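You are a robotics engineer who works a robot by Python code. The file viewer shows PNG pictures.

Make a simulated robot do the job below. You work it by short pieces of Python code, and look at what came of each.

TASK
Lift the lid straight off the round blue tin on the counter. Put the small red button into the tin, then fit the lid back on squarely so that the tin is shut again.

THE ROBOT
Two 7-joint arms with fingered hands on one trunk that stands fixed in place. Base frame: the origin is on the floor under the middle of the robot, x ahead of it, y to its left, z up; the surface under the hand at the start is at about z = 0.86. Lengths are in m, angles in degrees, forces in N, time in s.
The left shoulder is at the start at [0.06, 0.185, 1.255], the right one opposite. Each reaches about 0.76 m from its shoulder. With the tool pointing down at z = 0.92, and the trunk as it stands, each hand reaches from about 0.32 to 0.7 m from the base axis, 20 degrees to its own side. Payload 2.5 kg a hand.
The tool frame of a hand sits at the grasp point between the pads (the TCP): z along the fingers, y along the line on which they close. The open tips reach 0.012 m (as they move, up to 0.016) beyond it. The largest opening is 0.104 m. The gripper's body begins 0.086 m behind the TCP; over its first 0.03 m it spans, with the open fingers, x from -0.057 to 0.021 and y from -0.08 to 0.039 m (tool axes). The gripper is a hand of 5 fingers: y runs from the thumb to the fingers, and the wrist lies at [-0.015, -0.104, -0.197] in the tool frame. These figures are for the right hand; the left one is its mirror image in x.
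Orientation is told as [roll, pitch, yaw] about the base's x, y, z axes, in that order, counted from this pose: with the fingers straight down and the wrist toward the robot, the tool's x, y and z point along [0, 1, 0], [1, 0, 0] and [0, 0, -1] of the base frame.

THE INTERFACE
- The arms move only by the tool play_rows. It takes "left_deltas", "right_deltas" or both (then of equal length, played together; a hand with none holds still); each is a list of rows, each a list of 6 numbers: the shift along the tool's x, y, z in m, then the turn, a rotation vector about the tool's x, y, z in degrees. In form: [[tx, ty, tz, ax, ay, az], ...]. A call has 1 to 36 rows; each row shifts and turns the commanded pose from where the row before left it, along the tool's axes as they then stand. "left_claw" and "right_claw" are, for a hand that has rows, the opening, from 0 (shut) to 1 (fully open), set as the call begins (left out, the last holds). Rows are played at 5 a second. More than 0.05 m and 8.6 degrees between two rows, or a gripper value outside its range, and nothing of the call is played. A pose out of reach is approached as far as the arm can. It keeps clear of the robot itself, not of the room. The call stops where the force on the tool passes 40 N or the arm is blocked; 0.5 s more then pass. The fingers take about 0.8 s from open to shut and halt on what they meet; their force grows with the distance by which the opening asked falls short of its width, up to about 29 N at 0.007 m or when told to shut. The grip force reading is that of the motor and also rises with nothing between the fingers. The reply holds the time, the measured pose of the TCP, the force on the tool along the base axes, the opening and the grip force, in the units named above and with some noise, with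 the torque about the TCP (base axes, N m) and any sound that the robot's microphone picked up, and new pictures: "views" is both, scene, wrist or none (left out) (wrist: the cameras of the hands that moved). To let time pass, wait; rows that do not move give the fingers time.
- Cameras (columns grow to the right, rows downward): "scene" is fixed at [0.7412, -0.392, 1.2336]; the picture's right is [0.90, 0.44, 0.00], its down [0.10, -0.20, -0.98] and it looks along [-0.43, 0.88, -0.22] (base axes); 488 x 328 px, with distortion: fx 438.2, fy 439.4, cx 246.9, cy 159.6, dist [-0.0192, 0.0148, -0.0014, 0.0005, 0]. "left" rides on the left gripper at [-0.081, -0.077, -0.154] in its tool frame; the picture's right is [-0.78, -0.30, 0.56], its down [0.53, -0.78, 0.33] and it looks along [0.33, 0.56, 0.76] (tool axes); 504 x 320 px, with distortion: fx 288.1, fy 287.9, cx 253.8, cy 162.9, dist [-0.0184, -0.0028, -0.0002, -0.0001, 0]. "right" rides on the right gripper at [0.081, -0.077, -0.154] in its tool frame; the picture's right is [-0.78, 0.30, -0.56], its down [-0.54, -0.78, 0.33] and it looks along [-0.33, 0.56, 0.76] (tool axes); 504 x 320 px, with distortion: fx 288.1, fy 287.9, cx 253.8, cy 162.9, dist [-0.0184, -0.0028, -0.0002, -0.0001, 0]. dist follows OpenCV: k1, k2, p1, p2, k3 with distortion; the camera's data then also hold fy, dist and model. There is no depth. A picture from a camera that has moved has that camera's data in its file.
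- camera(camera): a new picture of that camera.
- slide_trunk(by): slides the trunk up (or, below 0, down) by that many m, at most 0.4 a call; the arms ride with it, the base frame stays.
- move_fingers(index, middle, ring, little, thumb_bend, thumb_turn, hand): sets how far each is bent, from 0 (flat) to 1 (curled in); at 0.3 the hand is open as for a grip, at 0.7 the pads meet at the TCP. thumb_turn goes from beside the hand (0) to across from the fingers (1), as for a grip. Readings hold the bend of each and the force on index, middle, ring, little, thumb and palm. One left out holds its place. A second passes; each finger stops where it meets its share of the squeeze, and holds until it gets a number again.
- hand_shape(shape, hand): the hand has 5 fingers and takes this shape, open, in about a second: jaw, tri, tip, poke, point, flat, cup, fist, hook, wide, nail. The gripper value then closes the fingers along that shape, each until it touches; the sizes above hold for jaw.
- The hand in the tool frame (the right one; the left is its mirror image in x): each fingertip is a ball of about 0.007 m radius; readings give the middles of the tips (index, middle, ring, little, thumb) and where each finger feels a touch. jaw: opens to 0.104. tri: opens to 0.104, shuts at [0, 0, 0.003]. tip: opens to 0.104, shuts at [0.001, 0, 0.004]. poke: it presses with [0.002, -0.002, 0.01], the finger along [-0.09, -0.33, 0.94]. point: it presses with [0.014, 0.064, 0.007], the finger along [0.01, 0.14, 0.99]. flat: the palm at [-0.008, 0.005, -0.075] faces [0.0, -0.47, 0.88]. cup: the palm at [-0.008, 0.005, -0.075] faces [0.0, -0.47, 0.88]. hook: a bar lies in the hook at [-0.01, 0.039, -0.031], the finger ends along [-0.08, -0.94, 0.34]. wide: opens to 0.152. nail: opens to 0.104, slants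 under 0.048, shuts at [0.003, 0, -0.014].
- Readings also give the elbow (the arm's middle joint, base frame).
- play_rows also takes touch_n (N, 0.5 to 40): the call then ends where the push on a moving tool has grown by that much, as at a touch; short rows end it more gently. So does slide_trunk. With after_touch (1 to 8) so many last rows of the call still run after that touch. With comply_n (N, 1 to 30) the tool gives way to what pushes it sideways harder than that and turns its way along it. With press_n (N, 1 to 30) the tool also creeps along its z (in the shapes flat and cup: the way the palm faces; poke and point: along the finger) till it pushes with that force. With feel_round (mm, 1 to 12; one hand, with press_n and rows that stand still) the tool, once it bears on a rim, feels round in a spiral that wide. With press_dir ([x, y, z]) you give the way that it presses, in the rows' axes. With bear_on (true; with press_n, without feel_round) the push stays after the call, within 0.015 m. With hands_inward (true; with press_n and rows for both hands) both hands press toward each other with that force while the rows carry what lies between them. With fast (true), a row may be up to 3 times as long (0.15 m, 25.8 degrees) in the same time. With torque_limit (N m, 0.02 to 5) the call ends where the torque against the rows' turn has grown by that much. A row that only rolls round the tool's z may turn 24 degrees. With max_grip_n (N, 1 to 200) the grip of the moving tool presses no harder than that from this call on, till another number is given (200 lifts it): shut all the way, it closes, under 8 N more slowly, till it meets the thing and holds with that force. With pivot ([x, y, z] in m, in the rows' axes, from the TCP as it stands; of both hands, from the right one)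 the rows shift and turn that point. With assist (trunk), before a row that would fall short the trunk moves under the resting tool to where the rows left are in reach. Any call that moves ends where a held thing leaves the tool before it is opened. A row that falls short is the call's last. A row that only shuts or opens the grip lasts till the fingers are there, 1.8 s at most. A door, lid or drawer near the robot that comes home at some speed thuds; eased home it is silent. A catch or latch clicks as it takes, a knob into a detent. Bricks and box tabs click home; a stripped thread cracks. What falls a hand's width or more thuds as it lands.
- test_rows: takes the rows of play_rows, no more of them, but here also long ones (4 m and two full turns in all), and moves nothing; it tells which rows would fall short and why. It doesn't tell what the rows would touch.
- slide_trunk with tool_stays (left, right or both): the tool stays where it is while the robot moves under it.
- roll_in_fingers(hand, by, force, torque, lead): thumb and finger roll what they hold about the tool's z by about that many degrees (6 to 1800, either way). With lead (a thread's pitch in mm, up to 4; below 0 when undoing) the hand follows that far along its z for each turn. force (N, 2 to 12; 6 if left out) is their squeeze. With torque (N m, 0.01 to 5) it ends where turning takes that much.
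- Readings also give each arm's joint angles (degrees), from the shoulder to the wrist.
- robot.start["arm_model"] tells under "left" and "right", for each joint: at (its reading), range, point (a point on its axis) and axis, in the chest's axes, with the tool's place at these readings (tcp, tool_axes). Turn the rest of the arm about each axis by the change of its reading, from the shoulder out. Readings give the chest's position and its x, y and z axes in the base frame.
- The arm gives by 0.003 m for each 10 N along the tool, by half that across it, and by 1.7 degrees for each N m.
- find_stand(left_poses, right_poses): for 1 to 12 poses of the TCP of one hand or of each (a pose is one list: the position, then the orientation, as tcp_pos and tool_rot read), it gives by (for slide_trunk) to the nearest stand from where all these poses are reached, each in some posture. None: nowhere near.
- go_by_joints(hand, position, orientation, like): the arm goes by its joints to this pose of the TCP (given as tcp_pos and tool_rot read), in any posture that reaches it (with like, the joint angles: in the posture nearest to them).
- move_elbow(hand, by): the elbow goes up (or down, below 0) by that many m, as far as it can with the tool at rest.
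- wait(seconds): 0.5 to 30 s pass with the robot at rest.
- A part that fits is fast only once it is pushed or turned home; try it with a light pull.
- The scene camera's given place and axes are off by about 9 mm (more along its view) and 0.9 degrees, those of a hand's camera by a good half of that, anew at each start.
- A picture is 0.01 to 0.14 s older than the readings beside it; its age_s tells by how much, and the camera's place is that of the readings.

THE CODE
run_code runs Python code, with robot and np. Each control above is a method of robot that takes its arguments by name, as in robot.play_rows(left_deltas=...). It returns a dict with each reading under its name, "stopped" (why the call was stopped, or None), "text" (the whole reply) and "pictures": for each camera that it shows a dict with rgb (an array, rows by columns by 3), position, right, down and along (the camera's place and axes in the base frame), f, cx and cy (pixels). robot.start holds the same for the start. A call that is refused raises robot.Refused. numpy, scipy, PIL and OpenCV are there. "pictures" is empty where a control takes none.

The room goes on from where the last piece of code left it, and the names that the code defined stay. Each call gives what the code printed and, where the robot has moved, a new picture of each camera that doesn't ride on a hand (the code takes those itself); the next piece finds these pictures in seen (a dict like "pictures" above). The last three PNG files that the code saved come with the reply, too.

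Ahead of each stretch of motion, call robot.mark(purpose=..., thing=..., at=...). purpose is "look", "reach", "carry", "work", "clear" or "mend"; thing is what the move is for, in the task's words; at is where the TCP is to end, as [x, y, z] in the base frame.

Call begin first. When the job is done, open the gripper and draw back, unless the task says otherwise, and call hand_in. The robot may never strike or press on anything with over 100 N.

Request:
begin()

```text
The code runs in /workdir/runs/start0.
clock: 0.0
left_tcp_pos: [0.2945, 0.443, 1.148]
left_tool_rot: [-0.1, 0.1, 0.0]
left_ft_force: [0.1, -0.7, -0.6]
left_ft_torque: [0.02, 0.01, 0.04]
left_grip_width: 0.1038
left_grasp_force: 0.1
left_shape: jaw
left_bend: [0.3, 0.3, 0.3, 0.3, 0.3, 0.97]
left_finger forces: [0.0, 0.1, 0.0, 0.1, 0.0, 0.0]
left_fingertips: [[-0.006, 0.0576, 0.0029], [0.0119, 0.0591, 0.0038], [0.0278, 0.0599, 0.0008], [0.043, 0.0568, -0.0183], [0.0001, -0.059, 0.0017]]
left_joint angles: [-26.3, 61.6, 73.1, 116.0, 81.8, -101.5, -1.4]
left_elbow: [0.0173, 0.4312, 1.1515]
right_tcp_pos: [0.5307, 0.0301, 1.1476]
right_tool_rot: [0.0, 0.0, -0.1]
right_ft_force: [0.2, 0.1, 0.4]
right_ft_torque: [0.0, -0.01, 0.0]
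right_grip_width: 0.1037
right_grasp_force: 0.0
right_shape: jaw
right_bend: [0.3, 0.3, 0.3, 0.3, 0.3, 0.97]
right_finger forces: [0.0, 0.1, 0.0, 0.0, 0.1, 0.0]
right_fingertips: [[0.0051, 0.058, 0.003], [-0.0106, 0.0596, 0.0045], [-0.0279, 0.0587, -0.0005], [-0.0425, 0.0578, -0.0194], [0.0001, -0.0586, 0.0018]]
right_joint angles: [99.7, 11.9, -84.5, 81.9, -116.4, 85.9, -110.4]
right_elbow: [0.3239, -0.2214, 1.3016]
trunk travel left (down, up): [-0.65, 0.29]
chest position: [-0.0009, 0.0008, 1.2542]
chest axes: [[1.0, 0.0, 0.0], [0.0, 1.0, 0.0], [0.0, 0.0, 1.0]]
at 0 s; pictures: scene
```

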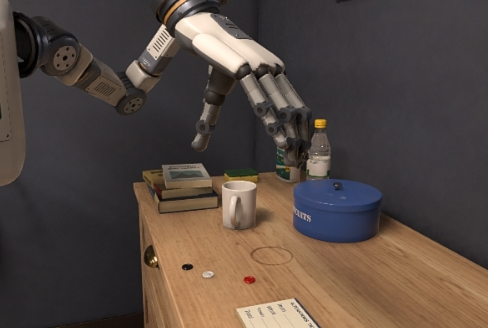

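```python
from PIL import Image
import cv2, json
print(robot.start.keys())
P={}
for c in ['scene','left','right']:
    r=robot.camera(camera=c)
    p=r['pictures'][c]; P[c]=p
    print(c,{k:v for k,v in p.items() if k!='rgb'})
    Image.fromarray(p['rgb']).resize((p['rgb'].shape[1]*3,p['rgb'].shape[0]*3),Image.LANCZOS).save(f'{c}0.png')
print(robot.start['arm_model'])
```

```text
dict_keys(['stopped', 'text', 'clock', 'left_tcp_pos', 'left_tool_rot', 'left_ft_force', 'left_ft_torque', 'left_grip_width', 'left_grasp_force', 'left_shape', 'left_bend', 'left_finger forces', 'left_fingertips', 'left_joint angles', 'left_elbow', 'right_tcp_pos', 'right_tool_rot', 'right_ft_force', 'right_ft_torque', 'right_grip_width', 'right_grasp_force', 'right_shape', 'right_bend', 'right_finger forces', 'right_fingertips', 'right_joint angles', 'right_elbow', 'trunk travel left (down, up)', 'chest position', 'chest axes', 'pictures', 'arm_model'])
scene {'position': array([ 0.7412, -0.392 ,  1.2336]), 'right': array([0.8972, 0.4416, 0.    ]), 'down': array([ 0.0964, -0.1958, -0.9759]), 'along': array([-0.431 ,  0.8756, -0.2182]), 'f': 438.2, 'cx': 246.9, 'cy': 159.6, 'fy': 439.4, 'dist': array([-0.0192,  0.0148, -0.0014,  0.0005,  0.    ]), 'model': 'radial', 'age_s': 0.076}
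left {'position': array([0.2178, 0.3612, 1.3023]), 'right': array([-0.2963, -0.7764, -0.5562]), 'down': array([-0.7776,  0.5343, -0.3315]), 'along': array([ 0.5545,  0.3343, -0.7621]), 'f': 288.1, 'cx': 253.8, 'cy': 162.9, 'fy': 287.9, 'dist': array([-0.0184, -0.0028, -0.0002, -0.0001,  0.    ]), 'model': 'radial', 'age_s': 0.024}
right {'position': array([0.4535, 0.1122, 1.3006]), 'right': array([ 0.296 , -0.7754,  0.5578]), 'down': array([-0.7777, -0.5347, -0.3306]), 'along': array([ 0.5545, -0.3359, -0.7614]), 'f': 288.1, 'cx': 253.8, 'cy': 162.9, 'fy': 287.9, 'dist': array([-0.0184, -0.0028, -0.0002, -0.0001,  0.    ]), 'model': 'radial', 'age_s': 0.048}
{'left': {'at': [-26.31, 61.56, 73.09, 116.0, 81.75, -101.52, -1.4], 'range': [[-66.0, 170.0], [-23.0, 147.0], [-147.0, 147.0], [2.0, 144.0], [-164.0, 164.0], [-115.0, 115.0], [-172.0, 172.0]], 'point': [[0.06, 0.1262, 0.0], [0.06, 0.185, 0.0], [0.0429, 0.2562, -0.0346], [0.0157, 0.4315, -0.1027], [0.0725, 0.4533, -0.0426], [0.1896, 0.4576, 0.0898], [0.2227, 0.4576, 0.0459]], 'axis': [[0.0, -1.0, 0.0], [0.8964, 0.0, -0.4433], [0.2111, -0.8794, 0.4268], [0.7442, -0.1385, -0.6534], [-0.6621, -0.024, -0.749], [0.0196, -0.9997, 0.0147], [-0.6018, 0.0, 0.7986]], 'slides': [False, False, False, False, False, False, False], 'tcp': [0.294, 0.4426, -0.1074], 'tool_axes': [[0.0, 1.0, 0.0], [1.0, 0.0, 0.0], [0.0, 0.0, -1.0]]}, 'right': {'at': [99.69, 11.93, -84.45, 81.92, -116.38, 85.9, -110.38], 'range': [[-66.0, 170.0], [-23.0, 147.0], [-147.0, 147.0], [2.0, 144.0], [-164.0, 164.0], [-115.0, 115.0], [-172.0, 172.0]], 'point': [[0.06, -0.1262, 0.0], [0.06, -0.185, 0.0], [0.1381, -0.2017, 0.0133], [0.3241, -0.2213, 0.0471], [0.3694, -0.1504, 0.0626], [0.426, 0.0149, 0.0894], [0.4591, 0.0149, 0.0455]], 'axis': [[0.0, -1.0, 0.0],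 [0.1683, 0.0, -0.9857], [0.9644, -0.2067, 0.1647], [-0.1873, -0.0946, 0.9777], [0.3203, 0.9351, 0.1518], [-0.7487, 0.3481, -0.5641], [0.6017, 0.0001, -0.7987]], 'slides': [False, False, False, False, False, False, False], 'tcp': [0.5304, 0.0299, -0.1078], 'tool_axes': [[-0.0002, 1.0, 0.0], [1.0, 0.0002, -0.0001], [-0.0001, 0.0, -1.0]]}}
at 0 s; pictures: scene0.png, left0.png, right0.png
```

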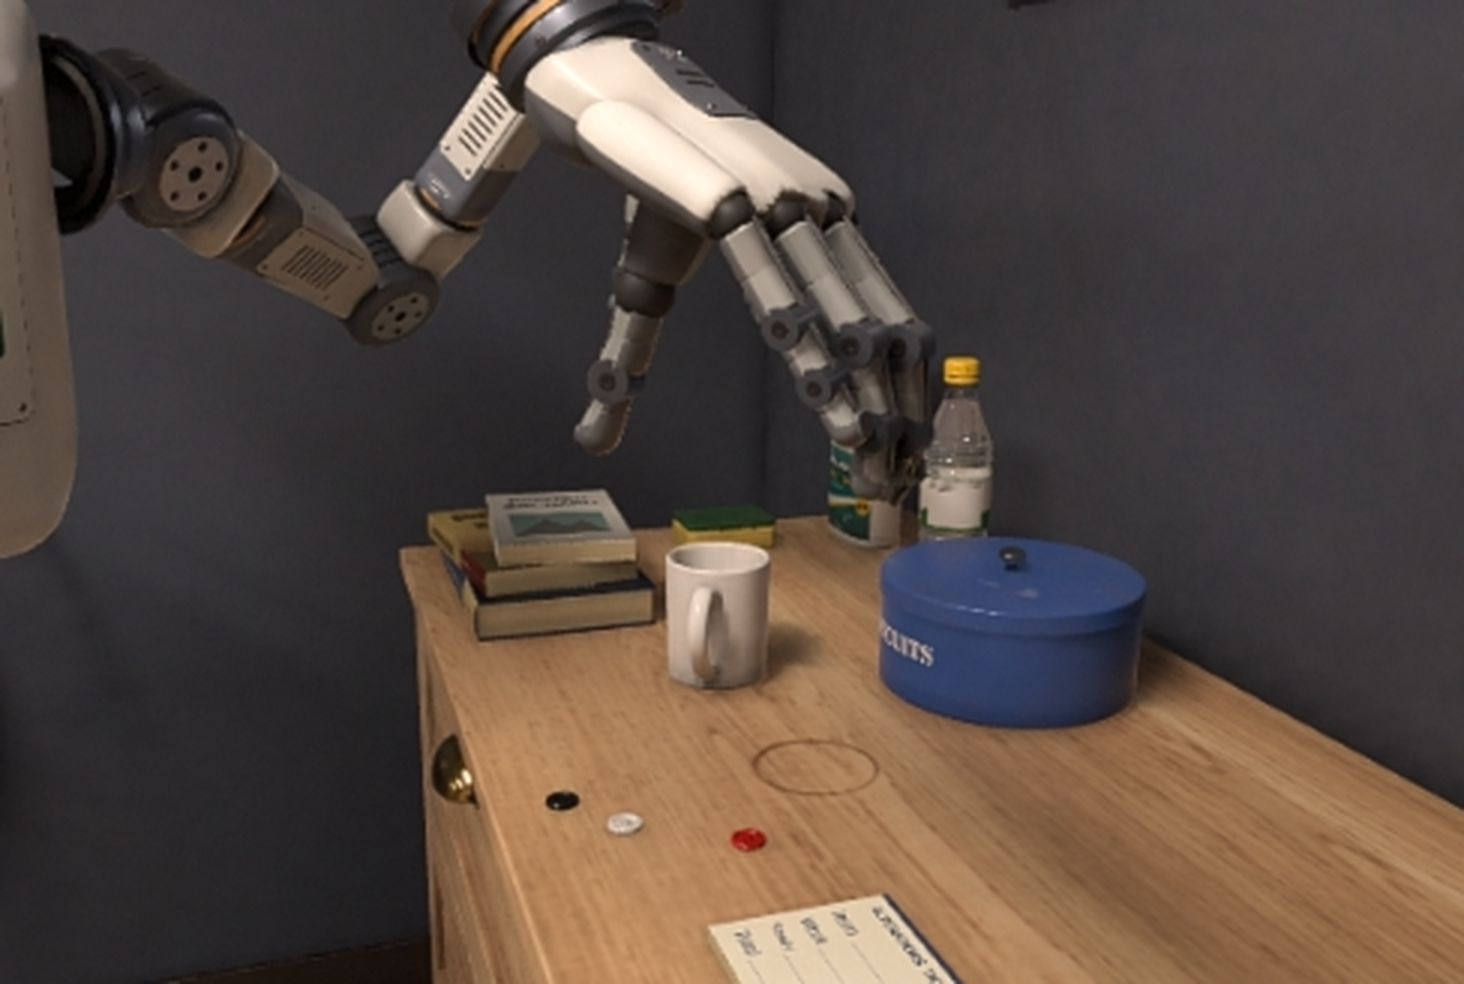

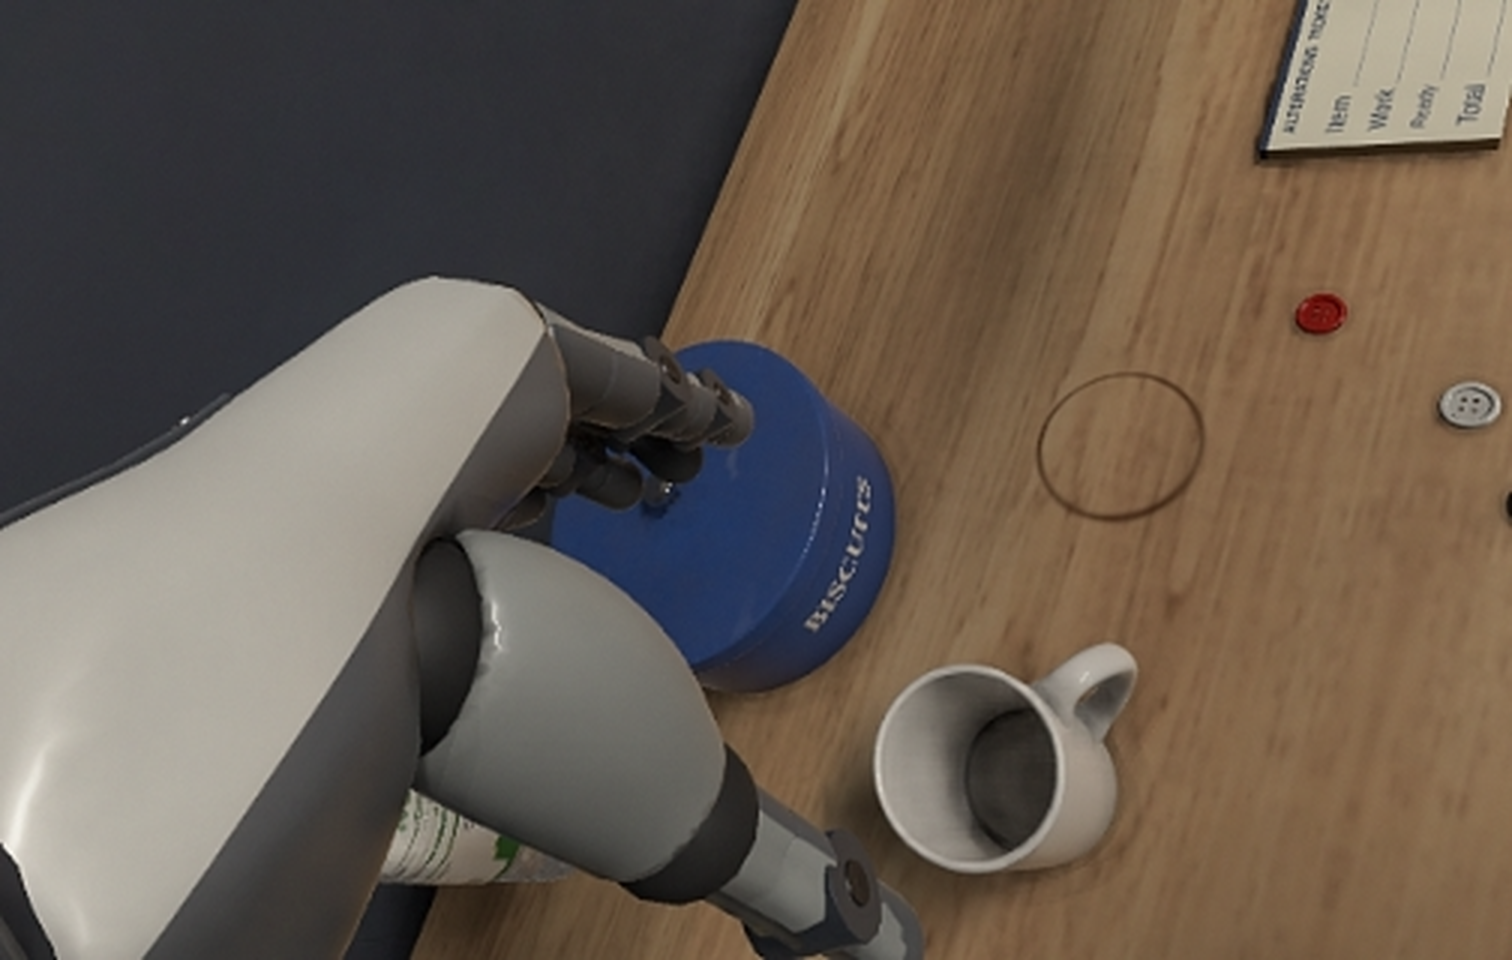

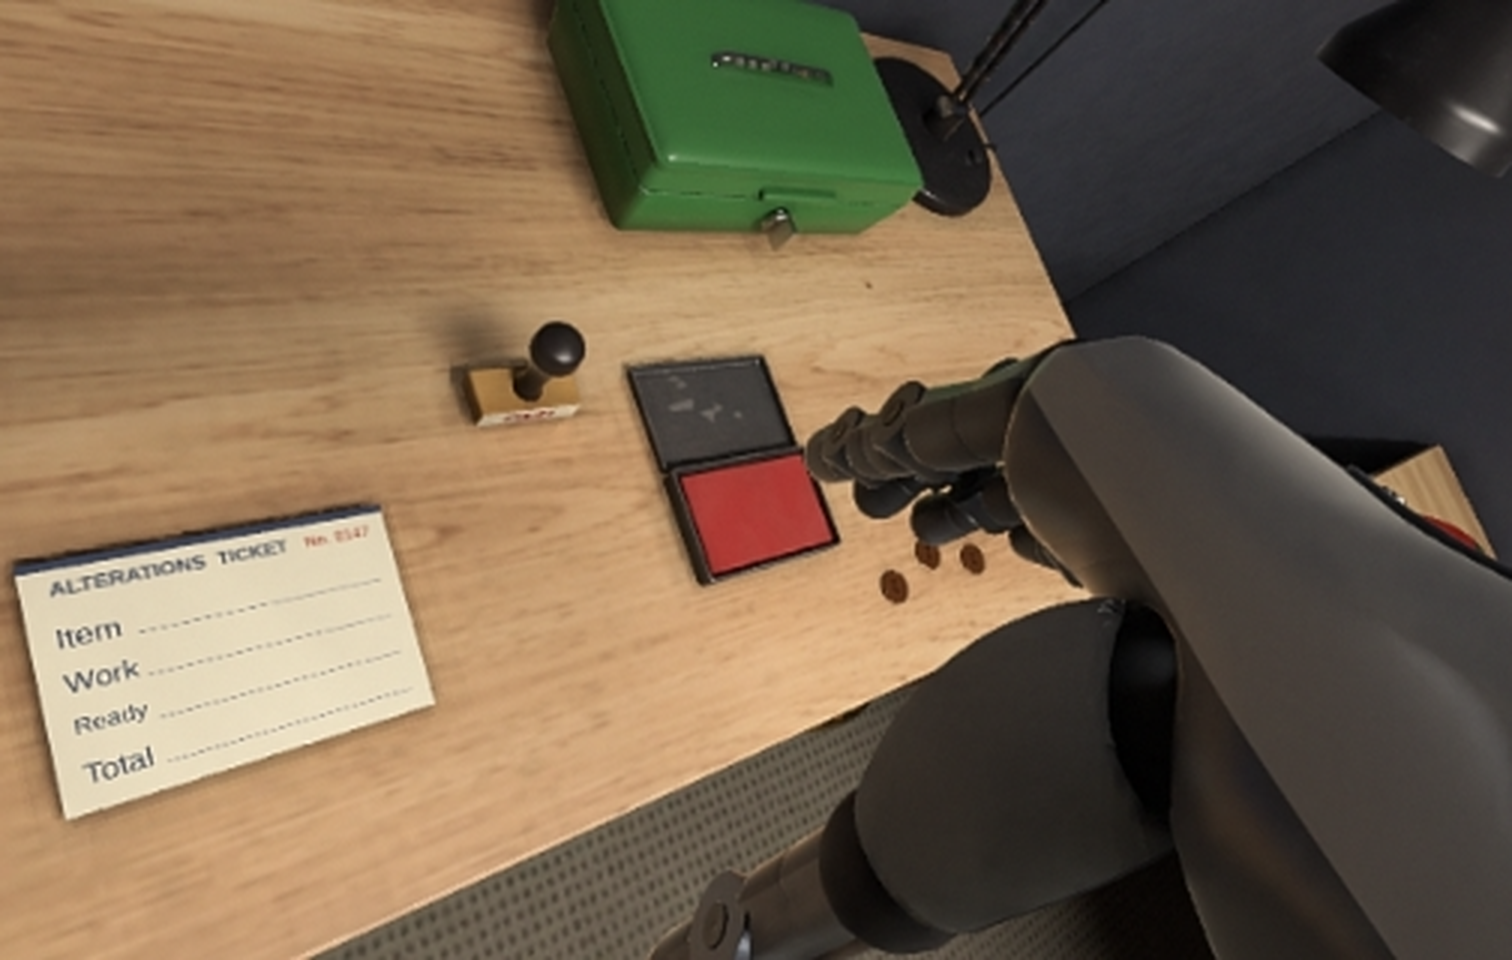

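```python
def K(p): return np.array([[p['f'],0,p['cx']],[0,p.get('fy',p['f']),p['cy']],[0,0,1.]])
def Rc(p): return np.array([p['right'],p['down'],p['along']],float)
def ray(p,u,v):
    n=cv2.undistortPoints(np.array([[[u,v]]],float),K(p),np.array(p['dist'],float))[0,0]
    d=Rc(p).T@np.array([n[0],n[1],1.]); return np.array(p['position'],float),d/np.linalg.norm(d)
def onz(p,u,v,z):
    o,d=ray(p,u,v); return o+d*(z-o[2])/d[2]
def proj(p,X):
    X=np.atleast_2d(np.array(X,float)); c=(X-p['position'])@Rc(p).T
    return cv2.projectPoints(c,np.zeros(3),np.zeros(3),K(p),np.array(p['dist'],float))[0][:,0]
def tri(obs):
    A=np.zeros((3,3));b=np.zeros(3);rs=[]
    for p,u,v in obs:
        o,d=ray(p,u,v);M=np.eye(3)-np.outer(d,d);A+=M;b+=M@o;rs.append((o,M))
    X=np.linalg.solve(A,b);return X,[np.linalg.norm(M@(X-o)) for o,M in rs]
def d3(U,V,s=3): return ((U+.5)/s-.5,(V+.5)/s-.5)
def crop(p,u0,v0,u1,v1,s,name):
    im=Image.fromarray(p['rgb'][v0:v1,u0:u1]).resize(((u1-u0)*s,(v1-v0)*s),Image.BICUBIC); im.save(name); return im
np.set_printoptions(precision=4,suppress=True)
S,L,Rr=P['scene'],P['left'],P['right']
for n,a,b in [('red',(748,839),(1321,313)),('white',(624,823),(1469,405)),('knob',(1012,556),(661,492)),('ring',(815,766),(1120,446)),('mug',(718,556),(969,768)),('padcorner',(886,895),(1262,153)),('pad2',(709,927),(1499,141))]:
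    print(n,tri([(S,*d3(*a)),(L,*d3(*b))]), onz(S,*d3(*a),.86),onz(L,*d3(*b),.86))
print('pad R',onz(Rr,*d3(15,562),.868),onz(Rr,*d3(66,818),.868))
crop(S,280,165,400,255,10,'a.png');crop(L,170,100,310,240,8,'b.png')
```

```text
red (array([0.4344, 0.2426, 0.8611]), [np.float64(0.001362851204681527), np.float64(0.001362851204681543)]) [0.4326 0.2432 0.86  ] [0.4362 0.2429 0.86  ]
white (array([0.3596, 0.2262, 0.8616]), [np.float64(0.001279946832323031), np.float64(0.0012799468323230364)]) [0.357 0.228 0.86 ] [0.3612 0.2264 0.86  ]
knob (array([0.5015, 0.5677, 0.9603]), [np.float64(0.003374330356113004), np.float64(0.0033743303561130575)]) [0.4137 0.9069 0.86  ] [0.59   0.6318 0.86  ]
ring (array([0.4297, 0.3536, 0.8603]), [np.float64(0.001430142860807829), np.float64(0.001430142860807758)]) [0.4288 0.3524 0.86  ] [0.4312 0.3543 0.86  ]
mug (array([0.297 , 0.4711, 0.9572]), [np.float64(0.0008221147530689574), np.float64(0.0008221147530688294)]) [0.1405 0.7729 0.86  ] [0.3202 0.5027 0.86  ]
padcorner (array([0.5308, 0.2107, 0.866 ]), [np.float64(0.000641793335256794), np.float64(0.000641793335256851)]) [0.5271 0.2198 0.86  ] [0.5358 0.2089 0.86  ]
pad2 (array([0.4604, 0.1408, 0.8661]), [np.float64(4.4742171618933054e-05), np.float64(4.474217161893786e-05)]) [0.4557 0.1496 0.86  ] [0.4638 0.1377 0.86  ]
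pad R [0.5306 0.2136 0.868 ] [0.4571 0.142  0.868 ]
at 0 s; pictures: a.png, b.png
```

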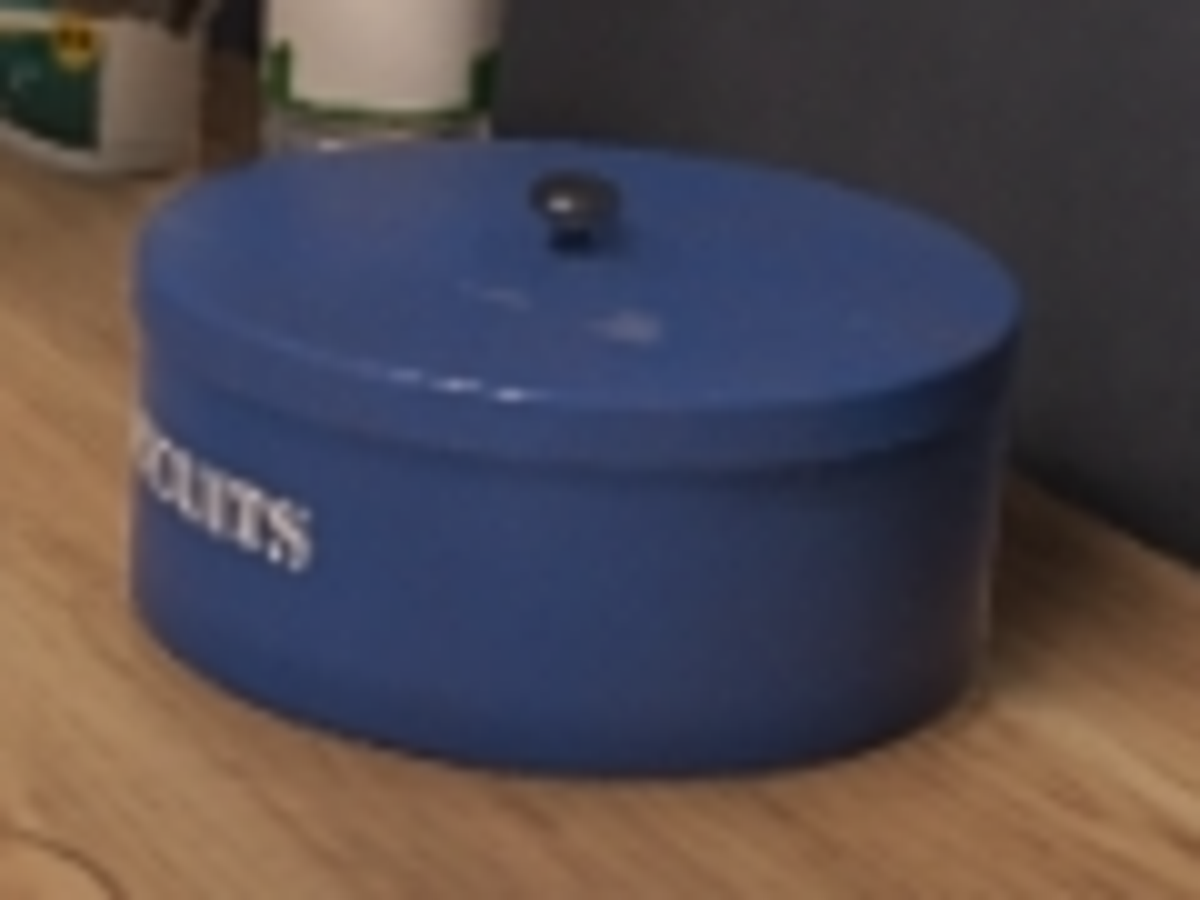

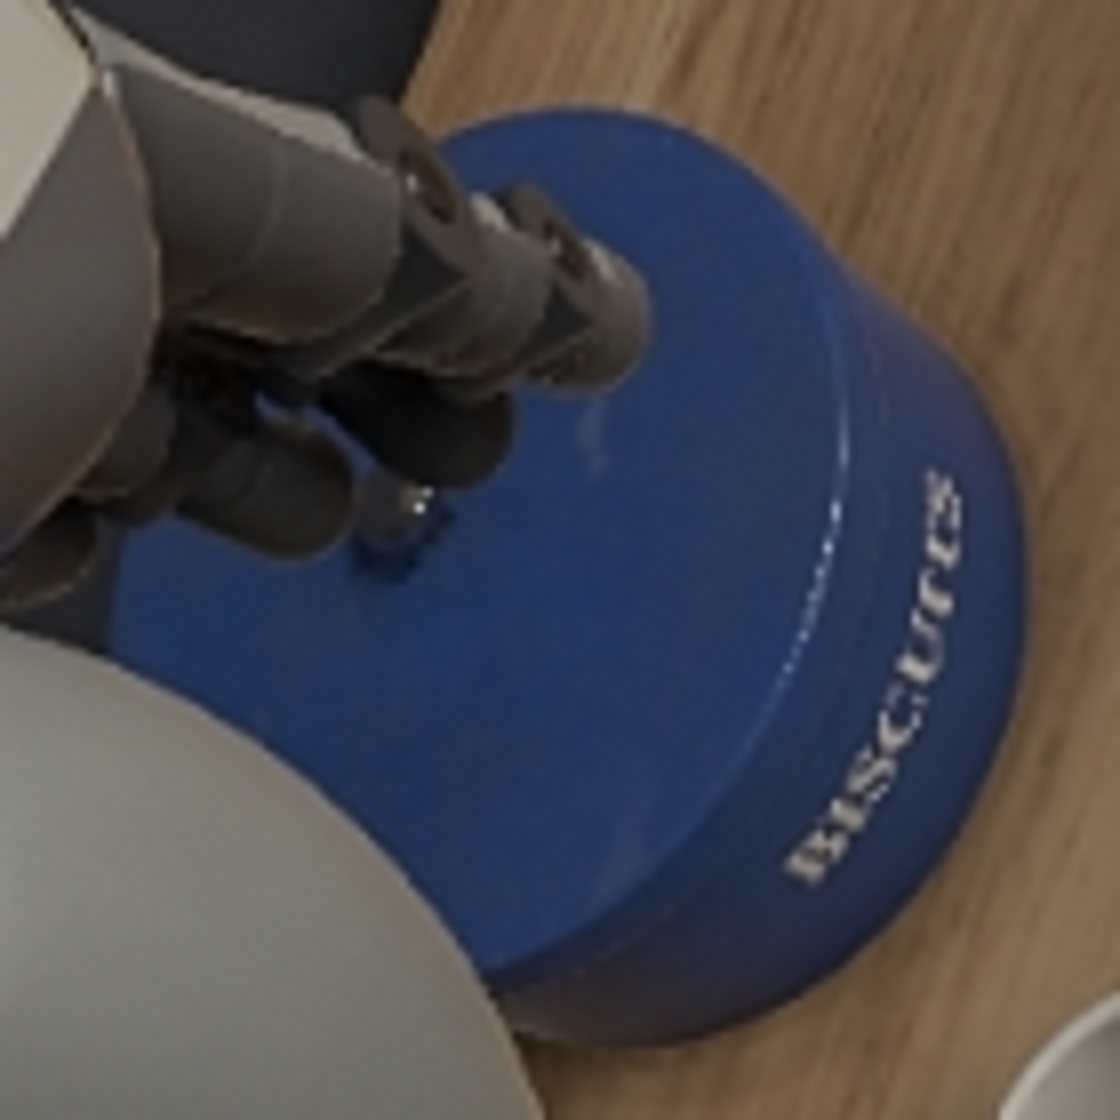

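```python
def ortho(p,z,x0,x1,y0,y1,res):
    xs=np.arange(x1,x0,-res);ys=np.arange(y1,y0,-res)
    X,Y=np.meshgrid(xs,ys,indexing='ij');pts=np.c_[X.ravel(),Y.ravel(),np.full(X.size,z)]
    c=(pts-p['position'])@Rc(p).T
    xn=c[:,0]/c[:,2];yn=c[:,1]/c[:,2];r2=xn*xn+yn*yn;k1,k2,p1,p2,k3=p['dist']
    f=1+k1*r2+k2*r2*r2
    u=(xn*f+2*p1*xn*yn+p2*(r2+2*xn*xn))*p['f']+p['cx'];v=(yn*f+p1*(r2+2*yn*yn)+2*p2*xn*yn)*p['fy']+p['cy']
    u[(c[:,2]<0.01)|(r2>2)]=-10
    im=cv2.remap(p['rgb'],u.reshape(X.shape).astype('f4'),v.reshape(X.shape).astype('f4'),cv2.INTER_CUBIC)
    return im
def grid(im,x0,x1,y0,y1,res,step):
    im=im.copy()
    for x in np.arange(np.ceil(x0/step)*step,x1,step):
        r=int(round((x1-x)/res));cv2.line(im,(0,r),(im.shape[1],r),(0,255,255),1);cv2.putText(im,f'{x:.3f}',(2,r-2),0,.4,(255,255,0))
    for y in np.arange(np.ceil(y0/step)*step,y1,step):
        c=int(round((y1-y)/res));cv2.line(im,(c,0),(c,im.shape[0]),(0,255,255),1);cv2.putText(im,f'{y:.3f}',(c+2,12),0,.4,(255,255,0))
    return im
B=(0.1,0.9,-0.1,0.9,0.001)
Image.fromarray(grid(ortho(L,.86,*B),*B,.1)).save('a.png')
Image.fromarray(grid(ortho(S,.86,*B),*B,.1)).save('b.png')
from scipy.optimize import least_squares
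def cS(U,V): return (280+(U+.5)/10-.5,165+(V+.5)/10-.5)
def cL(U,V): return (170+(U+.5)/8-.5,100+(V+.5)/8-.5)
topS=[cS(*a) for a in [(137,255),(200,180),(350,148),(530,140),(700,152),(880,196),(990,255),(1022,305),(900,385),(700,408),(510,396),(400,375),(250,330)]]
botS=[cS(*a) for a in [(140,615),(250,700),(400,752),(600,777),(800,762),(930,715),(980,665)]]
topL=[cL(*a) for a in [(450,142),(580,105),(700,135),(790,230),(845,450),(830,545),(790,660),(660,855),(500,965),(113,600)]]
botL=[cL(*a) for a in [(960,370),(1015,490),(1028,600),(990,770),(900,910),(780,1010),(650,1048),(540,1035)]]
def fitc(p,pts,z):
    Q=np.array([onz(p,u,v,z)[:2] for u,v in pts])
    s=least_squares(lambda a:np.linalg.norm(Q-a[:2],axis=1)-a[2],[*Q.mean(0),.1]);return s.x,np.std(s.fun)
print('botS',fitc(S,botS,.86));print('botL',fitc(L,botL,.86))
for z in [.935,.94,.945,.95]:
    print(z,fitc(S,topS,z),fitc(L,topL,z))
print(tri([(S,*cS(575,200)),(L,*cL(392,508))]))
```

```text
botS (array([0.4993, 0.5645, 0.096 ]), np.float64(0.0008897317696441478))
botL (array([0.5078, 0.5713, 0.0991]), np.float64(0.0002480291606087203))
0.935 (array([0.491 , 0.5999, 0.1057]), np.float64(0.0033402470824664483)) (array([0.5175, 0.5777, 0.1042]), np.float64(0.0008862123163548242))
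0.94 (array([0.4952, 0.5833, 0.1039]), np.float64(0.0032843152826930646)) (array([0.5135, 0.5747, 0.1028]), np.float64(0.0008741484405536101))
0.945 (array([0.4994, 0.5667, 0.1022]), np.float64(0.003228383482919698)) (array([0.5094, 0.5718, 0.1013]), np.float64(0.0008620845647524517))
0.95 (array([0.5036, 0.5501, 0.1004]), np.float64(0.003172451683146296)) (array([0.5053, 0.5688, 0.0999]), np.float64(0.0008500206889512437))
(array([0.502 , 0.5684, 0.962 ]), [np.float64(0.0042633096567383085), np.float64(0.004263309656738395)])
at 0 s; pictures: a.png, b.png
```

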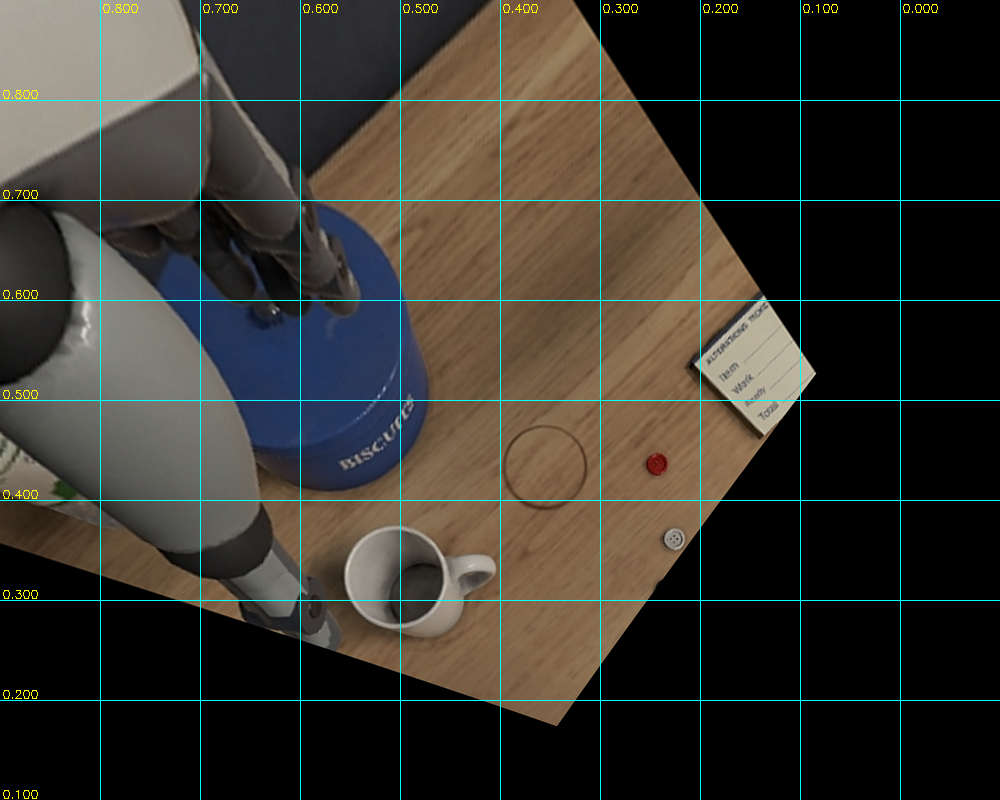

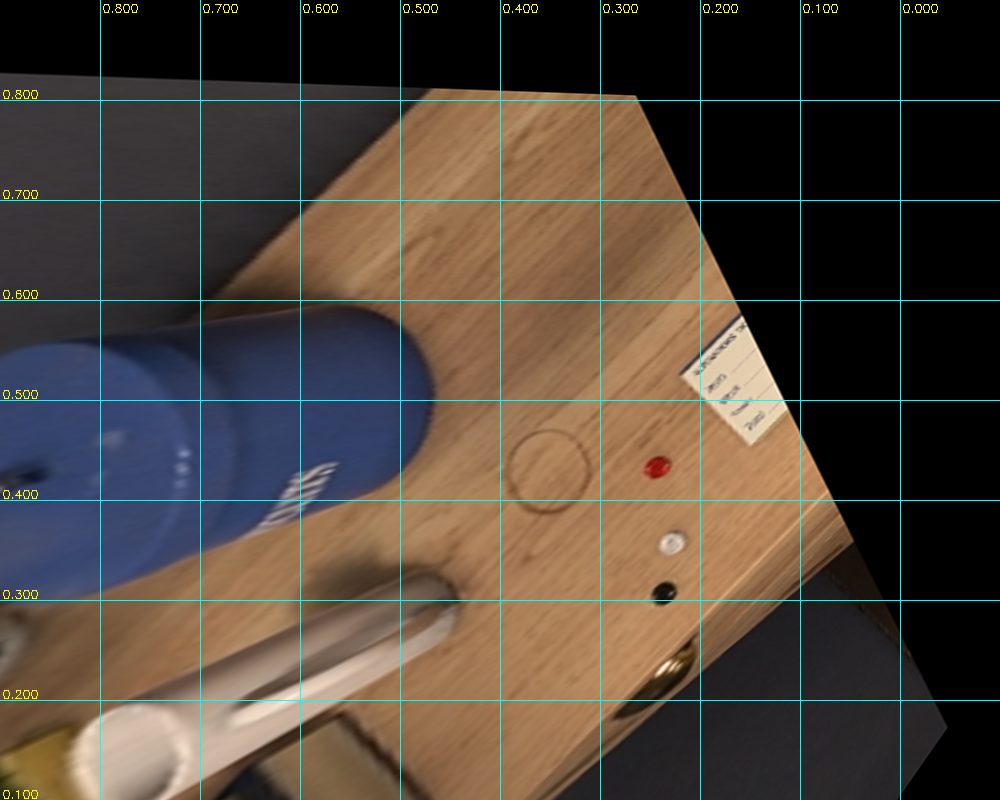

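```python
from scipy.spatial.transform import Rotation as Rot, Slerp
from scipy.interpolate import CubicSpline, PchipInterpolator
R0=np.array([[0,1,0],[1,0,0],[0,0,-1.]]).T
def RR(rpy): return Rot.from_euler('xyz',rpy,degrees=True).as_matrix()@R0
cur={'p':np.array(robot.start['left_tcp_pos']),'rpy':np.array([0,0,0.])}
def mkrows(poses,start=None):
    p,R=(cur['p'],RR(cur['rpy'])) if start is None else (np.array(start[0]),RR(start[1]))
    rows=[]
    for q,e in poses:
        Rn=RR(e);rows.append([*(R.T@(np.array(q)-p)),*Rot.from_matrix(R.T@Rn).as_rotvec(degrees=True)]);p,R=np.array(q,float),Rn
    return [[float(x) for x in r] for r in rows]
def path(wps,step=0.03,ease=True,n=None):
    W=np.array([[*cur['p'],*cur['rpy']]]+[[*p,*e] for p,e in wps],float)
    d=np.sqrt((np.diff(W[:,:3],axis=0)**2).sum(1)+(np.diff(W[:,3:],axis=0)**2).sum(1)*(0.004**2))
    s=np.r_[0,np.cumsum(d)];f=PchipInterpolator(s,W)
    if n is None: n=max(2,int(np.ceil(s[-1]/step*(1.3 if ease else 1))))
    t=np.arange(1,n+1)/n
    if ease: t=0.4*t+0.6*(3*t*t-2*t**3)
    Q=f(t*s[-1]);return [(q[:3],q[3:]) for q in Q]
def show(r,keys=('tcp_pos','tool_rot','ft_force','ft_torque','grip_width','grasp_force','finger forces','fingertips','elbow')):
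    print('t',r['clock'],'stopped',r['stopped'])
    for k in keys: print(' ',k,r.get('left_'+k))
    for l in r['text'].split('\n'):
        if not l.startswith(('left_','right_','clock','trunk','chest')): print('  >',l)
def go(poses,**kw):
    r=robot.play_rows(left_deltas=mkrows(poses),**kw)
    cur['p'],cur['rpy']=np.array(poses[-1][0],float),np.array(poses[-1][1],float)
    if r['stopped']: cur['p']=np.array(r['left_tcp_pos'])
    return r
for yaw in (20,30,40):
    ps=[([.506,.57,1.02],[0,0,yaw]),([.506,.57,.96],[0,0,yaw]),([.506,.57,1.02],[0,0,yaw]),([.585,.345,1.0],[0,0,yaw]),([.585,.345,.88],[0,0,yaw]),([.435,.243,.95],[0,0,yaw]),([.435,.243,.86],[0,0,yaw]),([.44,.3,1.0],[0,0,yaw]),([.506,.57,1.0],[0,0,yaw]),([.506,.57,.875],[0,0,yaw])]
    print(yaw,robot.test_rows(left_deltas=mkrows(ps))['text'])
print('bottle', [onz(S,*d3(961,370),z) for z in (1.03,1.05,1.07)], [onz(L,*d3(470,840),z) for z in (.9,.93,.96)])
```

```text
20 every row is in reach
left fingertips at the last pose, as now bent (base frame): [[0.562, 0.584, 0.872], [0.557, 0.6, 0.871], [0.552, 0.616, 0.875], [0.544, 0.63, 0.894], [0.45, 0.549, 0.873]]
30 every row is in reach
left fingertips at the last pose, as now bent (base frame): [[0.559, 0.593, 0.872], [0.551, 0.609, 0.871], [0.543, 0.624, 0.875], [0.533, 0.635, 0.894], [0.454, 0.54, 0.873]]
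40 every row is in reach
left fingertips at the last pose, as now bent (base frame): [[0.554, 0.602, 0.872], [0.544, 0.616, 0.871], [0.533, 0.63, 0.875], [0.521, 0.639, 0.894], [0.46, 0.532, 0.873]]
bottle [array([0.311 , 1.0436, 1.03  ]), array([0.3533, 0.9026, 1.05  ]), array([0.3955, 0.7616, 1.07  ])] [array([0.4099, 0.825 , 0.9   ]), array([0.3956, 0.7904, 0.93  ]), array([0.3812, 0.7558, 0.96  ])]
at 0 s; pictures: scene
```

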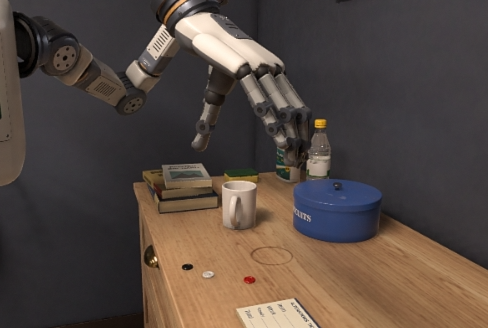

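```python
robot.mark(purpose='reach',thing='lid of the blue tin',at=[.505,.569,.96])
r=robot.hand_shape(shape='tri',hand='left')
r=go(path([([.46,.543,1.09],[0,0,24]),([.505,.569,1.01],[0,0,30])],step=.035),left_claw=.48,views='wrist')
show(r)
L1=robot.camera(camera='left')['pictures']['left'];S1=robot.camera(camera='scene')['pictures']['scene'];r1=r
crop(L1,0,0,504,320,3,'a.png');crop(S1,260,110,400,250,8,'b.png')
```

```text
t 3.8 stopped None
  tcp_pos [0.5049, 0.5693, 1.0085]
  tool_rot [-0.1, 0.2, 29.9]
  ft_force [-0.6, 0.3, 0.7]
  ft_torque [-0.03, 0.03, 0.04]
  grip_width 0.0493
  grasp_force 0.0
  finger forces [0.0, 0.0, 0.1, 0.0, 0.1, 0.0]
  fingertips [[-0.0093, 0.0316, 0.0044], [0.0092, 0.0316, 0.0032], [0.0251, -0.0075, -0.056], [0.0355, -0.0075, -0.0612], [0.0002, -0.033, 0.0031]]
  elbow [0.1876, 0.4216, 1.291]
  > left joints allow a turn about the tool's z of: [0.0, -40.0]
at 4 s; pictures: scene, a.png, b.png
```

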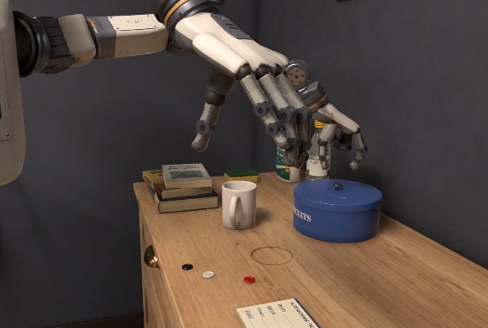

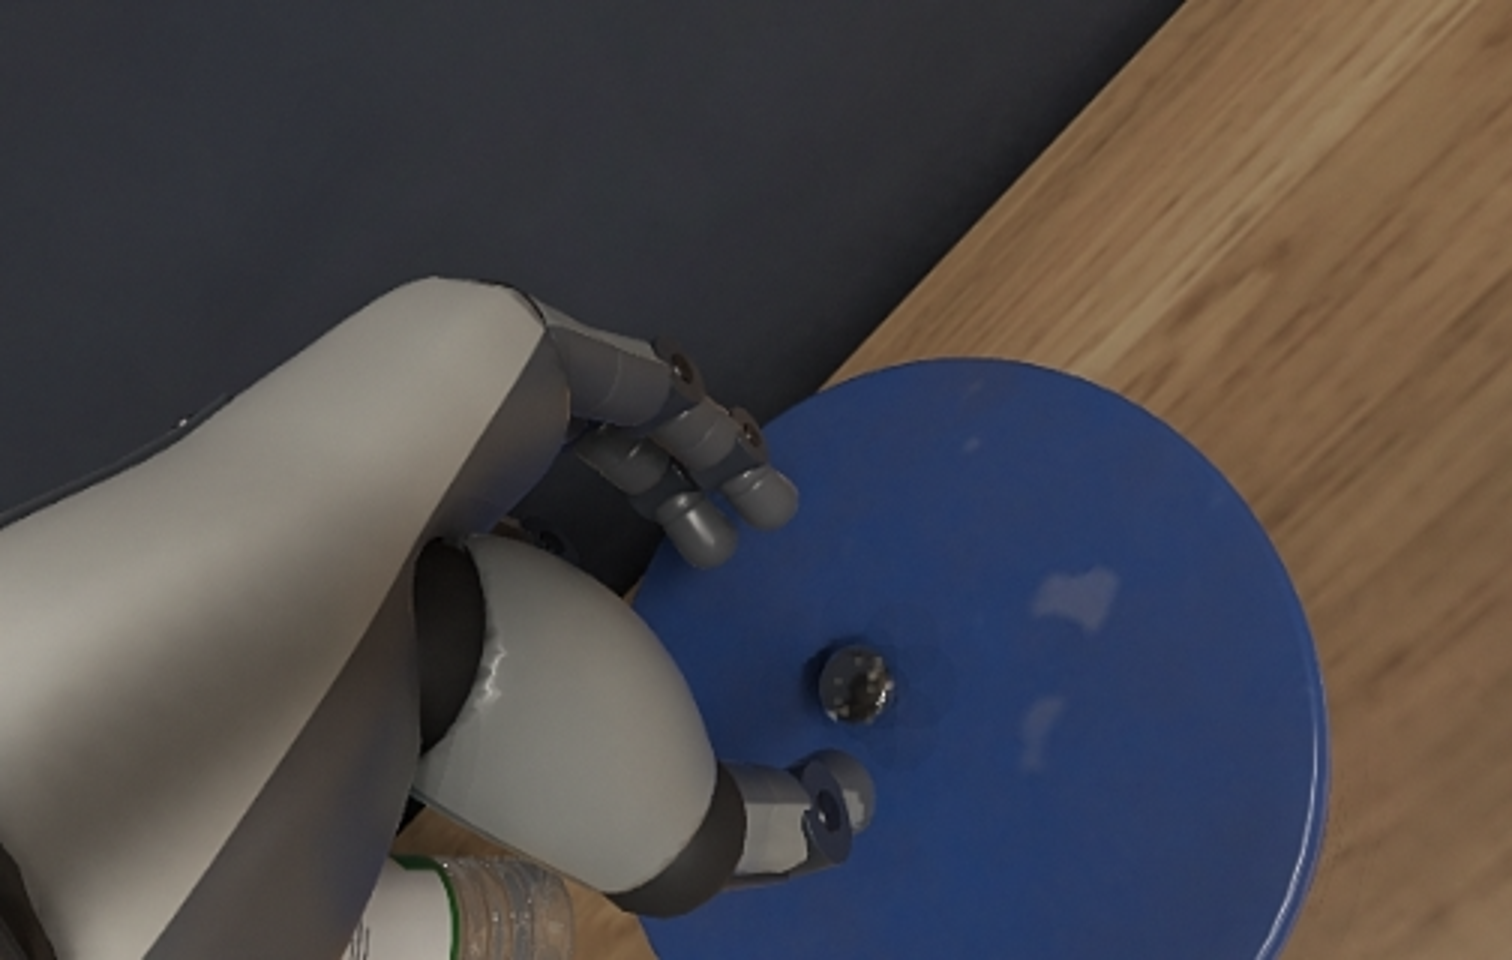

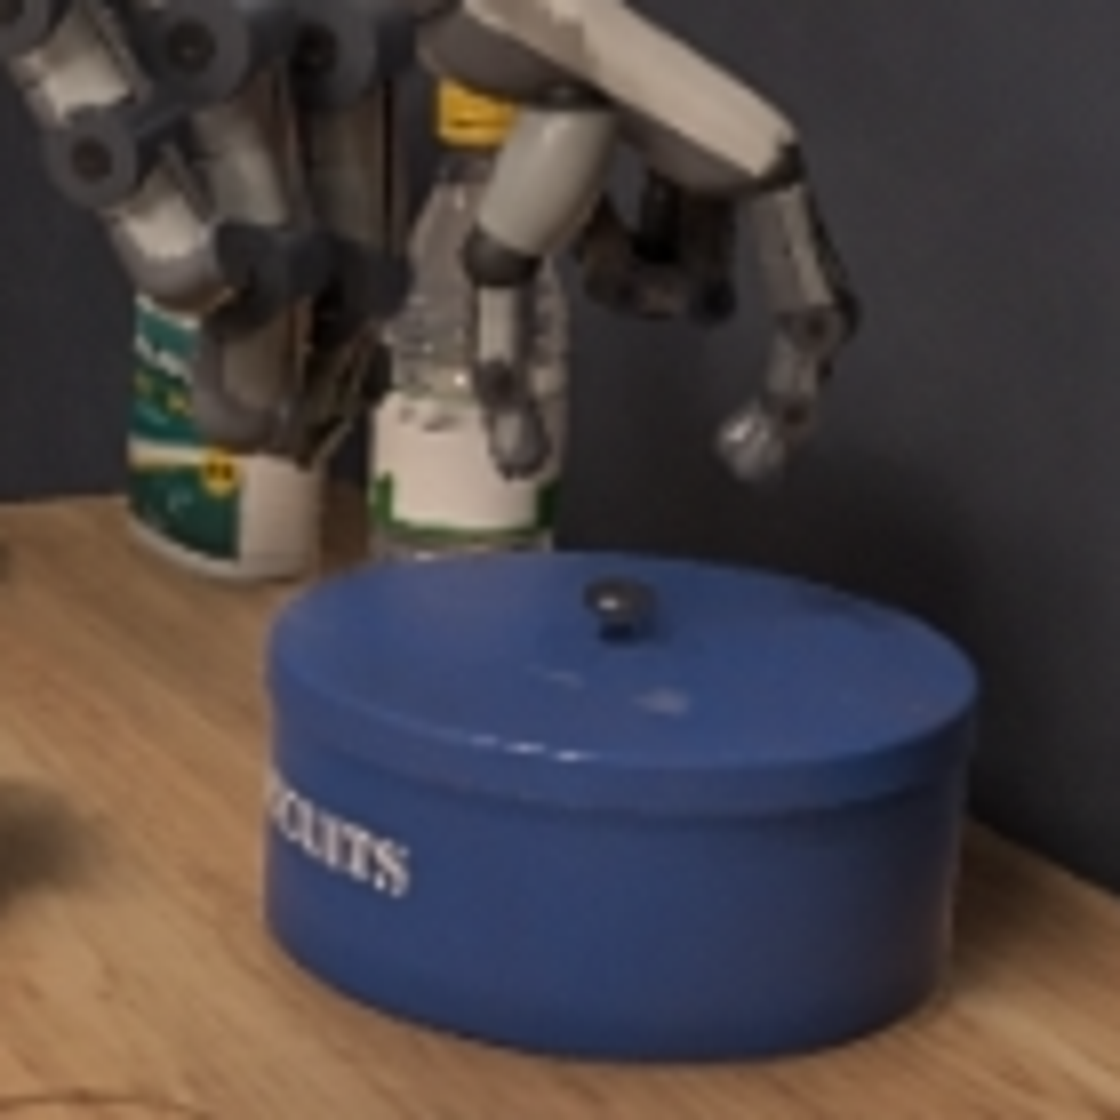

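```python
def tips(r):
    return np.array(r['left_tcp_pos'])+np.array(r['left_fingertips'])@RR(r['left_tool_rot']).T
def overlay(p,pts,box,s,name,rad=None):
    u0,v0,u1,v1=box
    im=np.array(Image.fromarray(p['rgb'][v0:v1,u0:u1]).resize(((u1-u0)*s,(v1-v0)*s),Image.BICUBIC))
    im=(255*(im/255.)**.7).astype('u1')
    for X in pts:
        u,v=proj(p,X)[0];c=(int(round((u-u0+.5)*s-.5)),int(round((v-v0+.5)*s-.5)))
        cv2.circle(im,c,2,(255,0,0),-1)
        if rad: cv2.circle(im,c,int(rad*p['f']/((X-p['position'])@p['along'])*s),(0,255,0),1)
    Image.fromarray(im).save(name)
T=tips(r1)[[0,1,4]]
overlay(L1,T,(200,140,320,300),7,'a.png',.007)
overlay(S1,T,(310,145,370,200),16,'b.png',.007)
print(tri([(L1,*d3(857,685)),(L,*cL(392,508))]),tri([(L1,*d3(857,685)),(S,*cS(575,200))]))
topL1=[d3(*a) for a in [(820,390),(960,357),(1100,390),(1200,458),(1280,580),(1318,720),(1300,870),(1262,955),(635,600),(765,425),(645,935)]]
for z in (.94,.945,.95): print(z,fitc(L1,topL1,z))
for z in (.955,.96,.965): print(z,onz(L1,*d3(857,685),z))
```

```text
(array([0.5047, 0.5697, 0.9648]), [np.float64(0.00026739573721819683), np.float64(0.0002673957372181975)]) (array([0.502 , 0.5709, 0.9591]), [np.float64(0.00359571061178288), np.float64(0.00359571061178279)])
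0.94 (array([0.5058, 0.575 , 0.1045]), np.float64(0.0003790269078225192))
0.945 (array([0.5052, 0.5725, 0.1022]), np.float64(0.0003705589250740423))
0.95 (array([0.5046, 0.5699, 0.0998]), np.float64(0.00036209094232554786))
0.955 [0.506  0.5748 0.955 ]
0.96 [0.5053 0.572  0.96  ]
0.965 [0.5047 0.5693 0.965 ]
at 4 s; pictures: a.png, b.png
```

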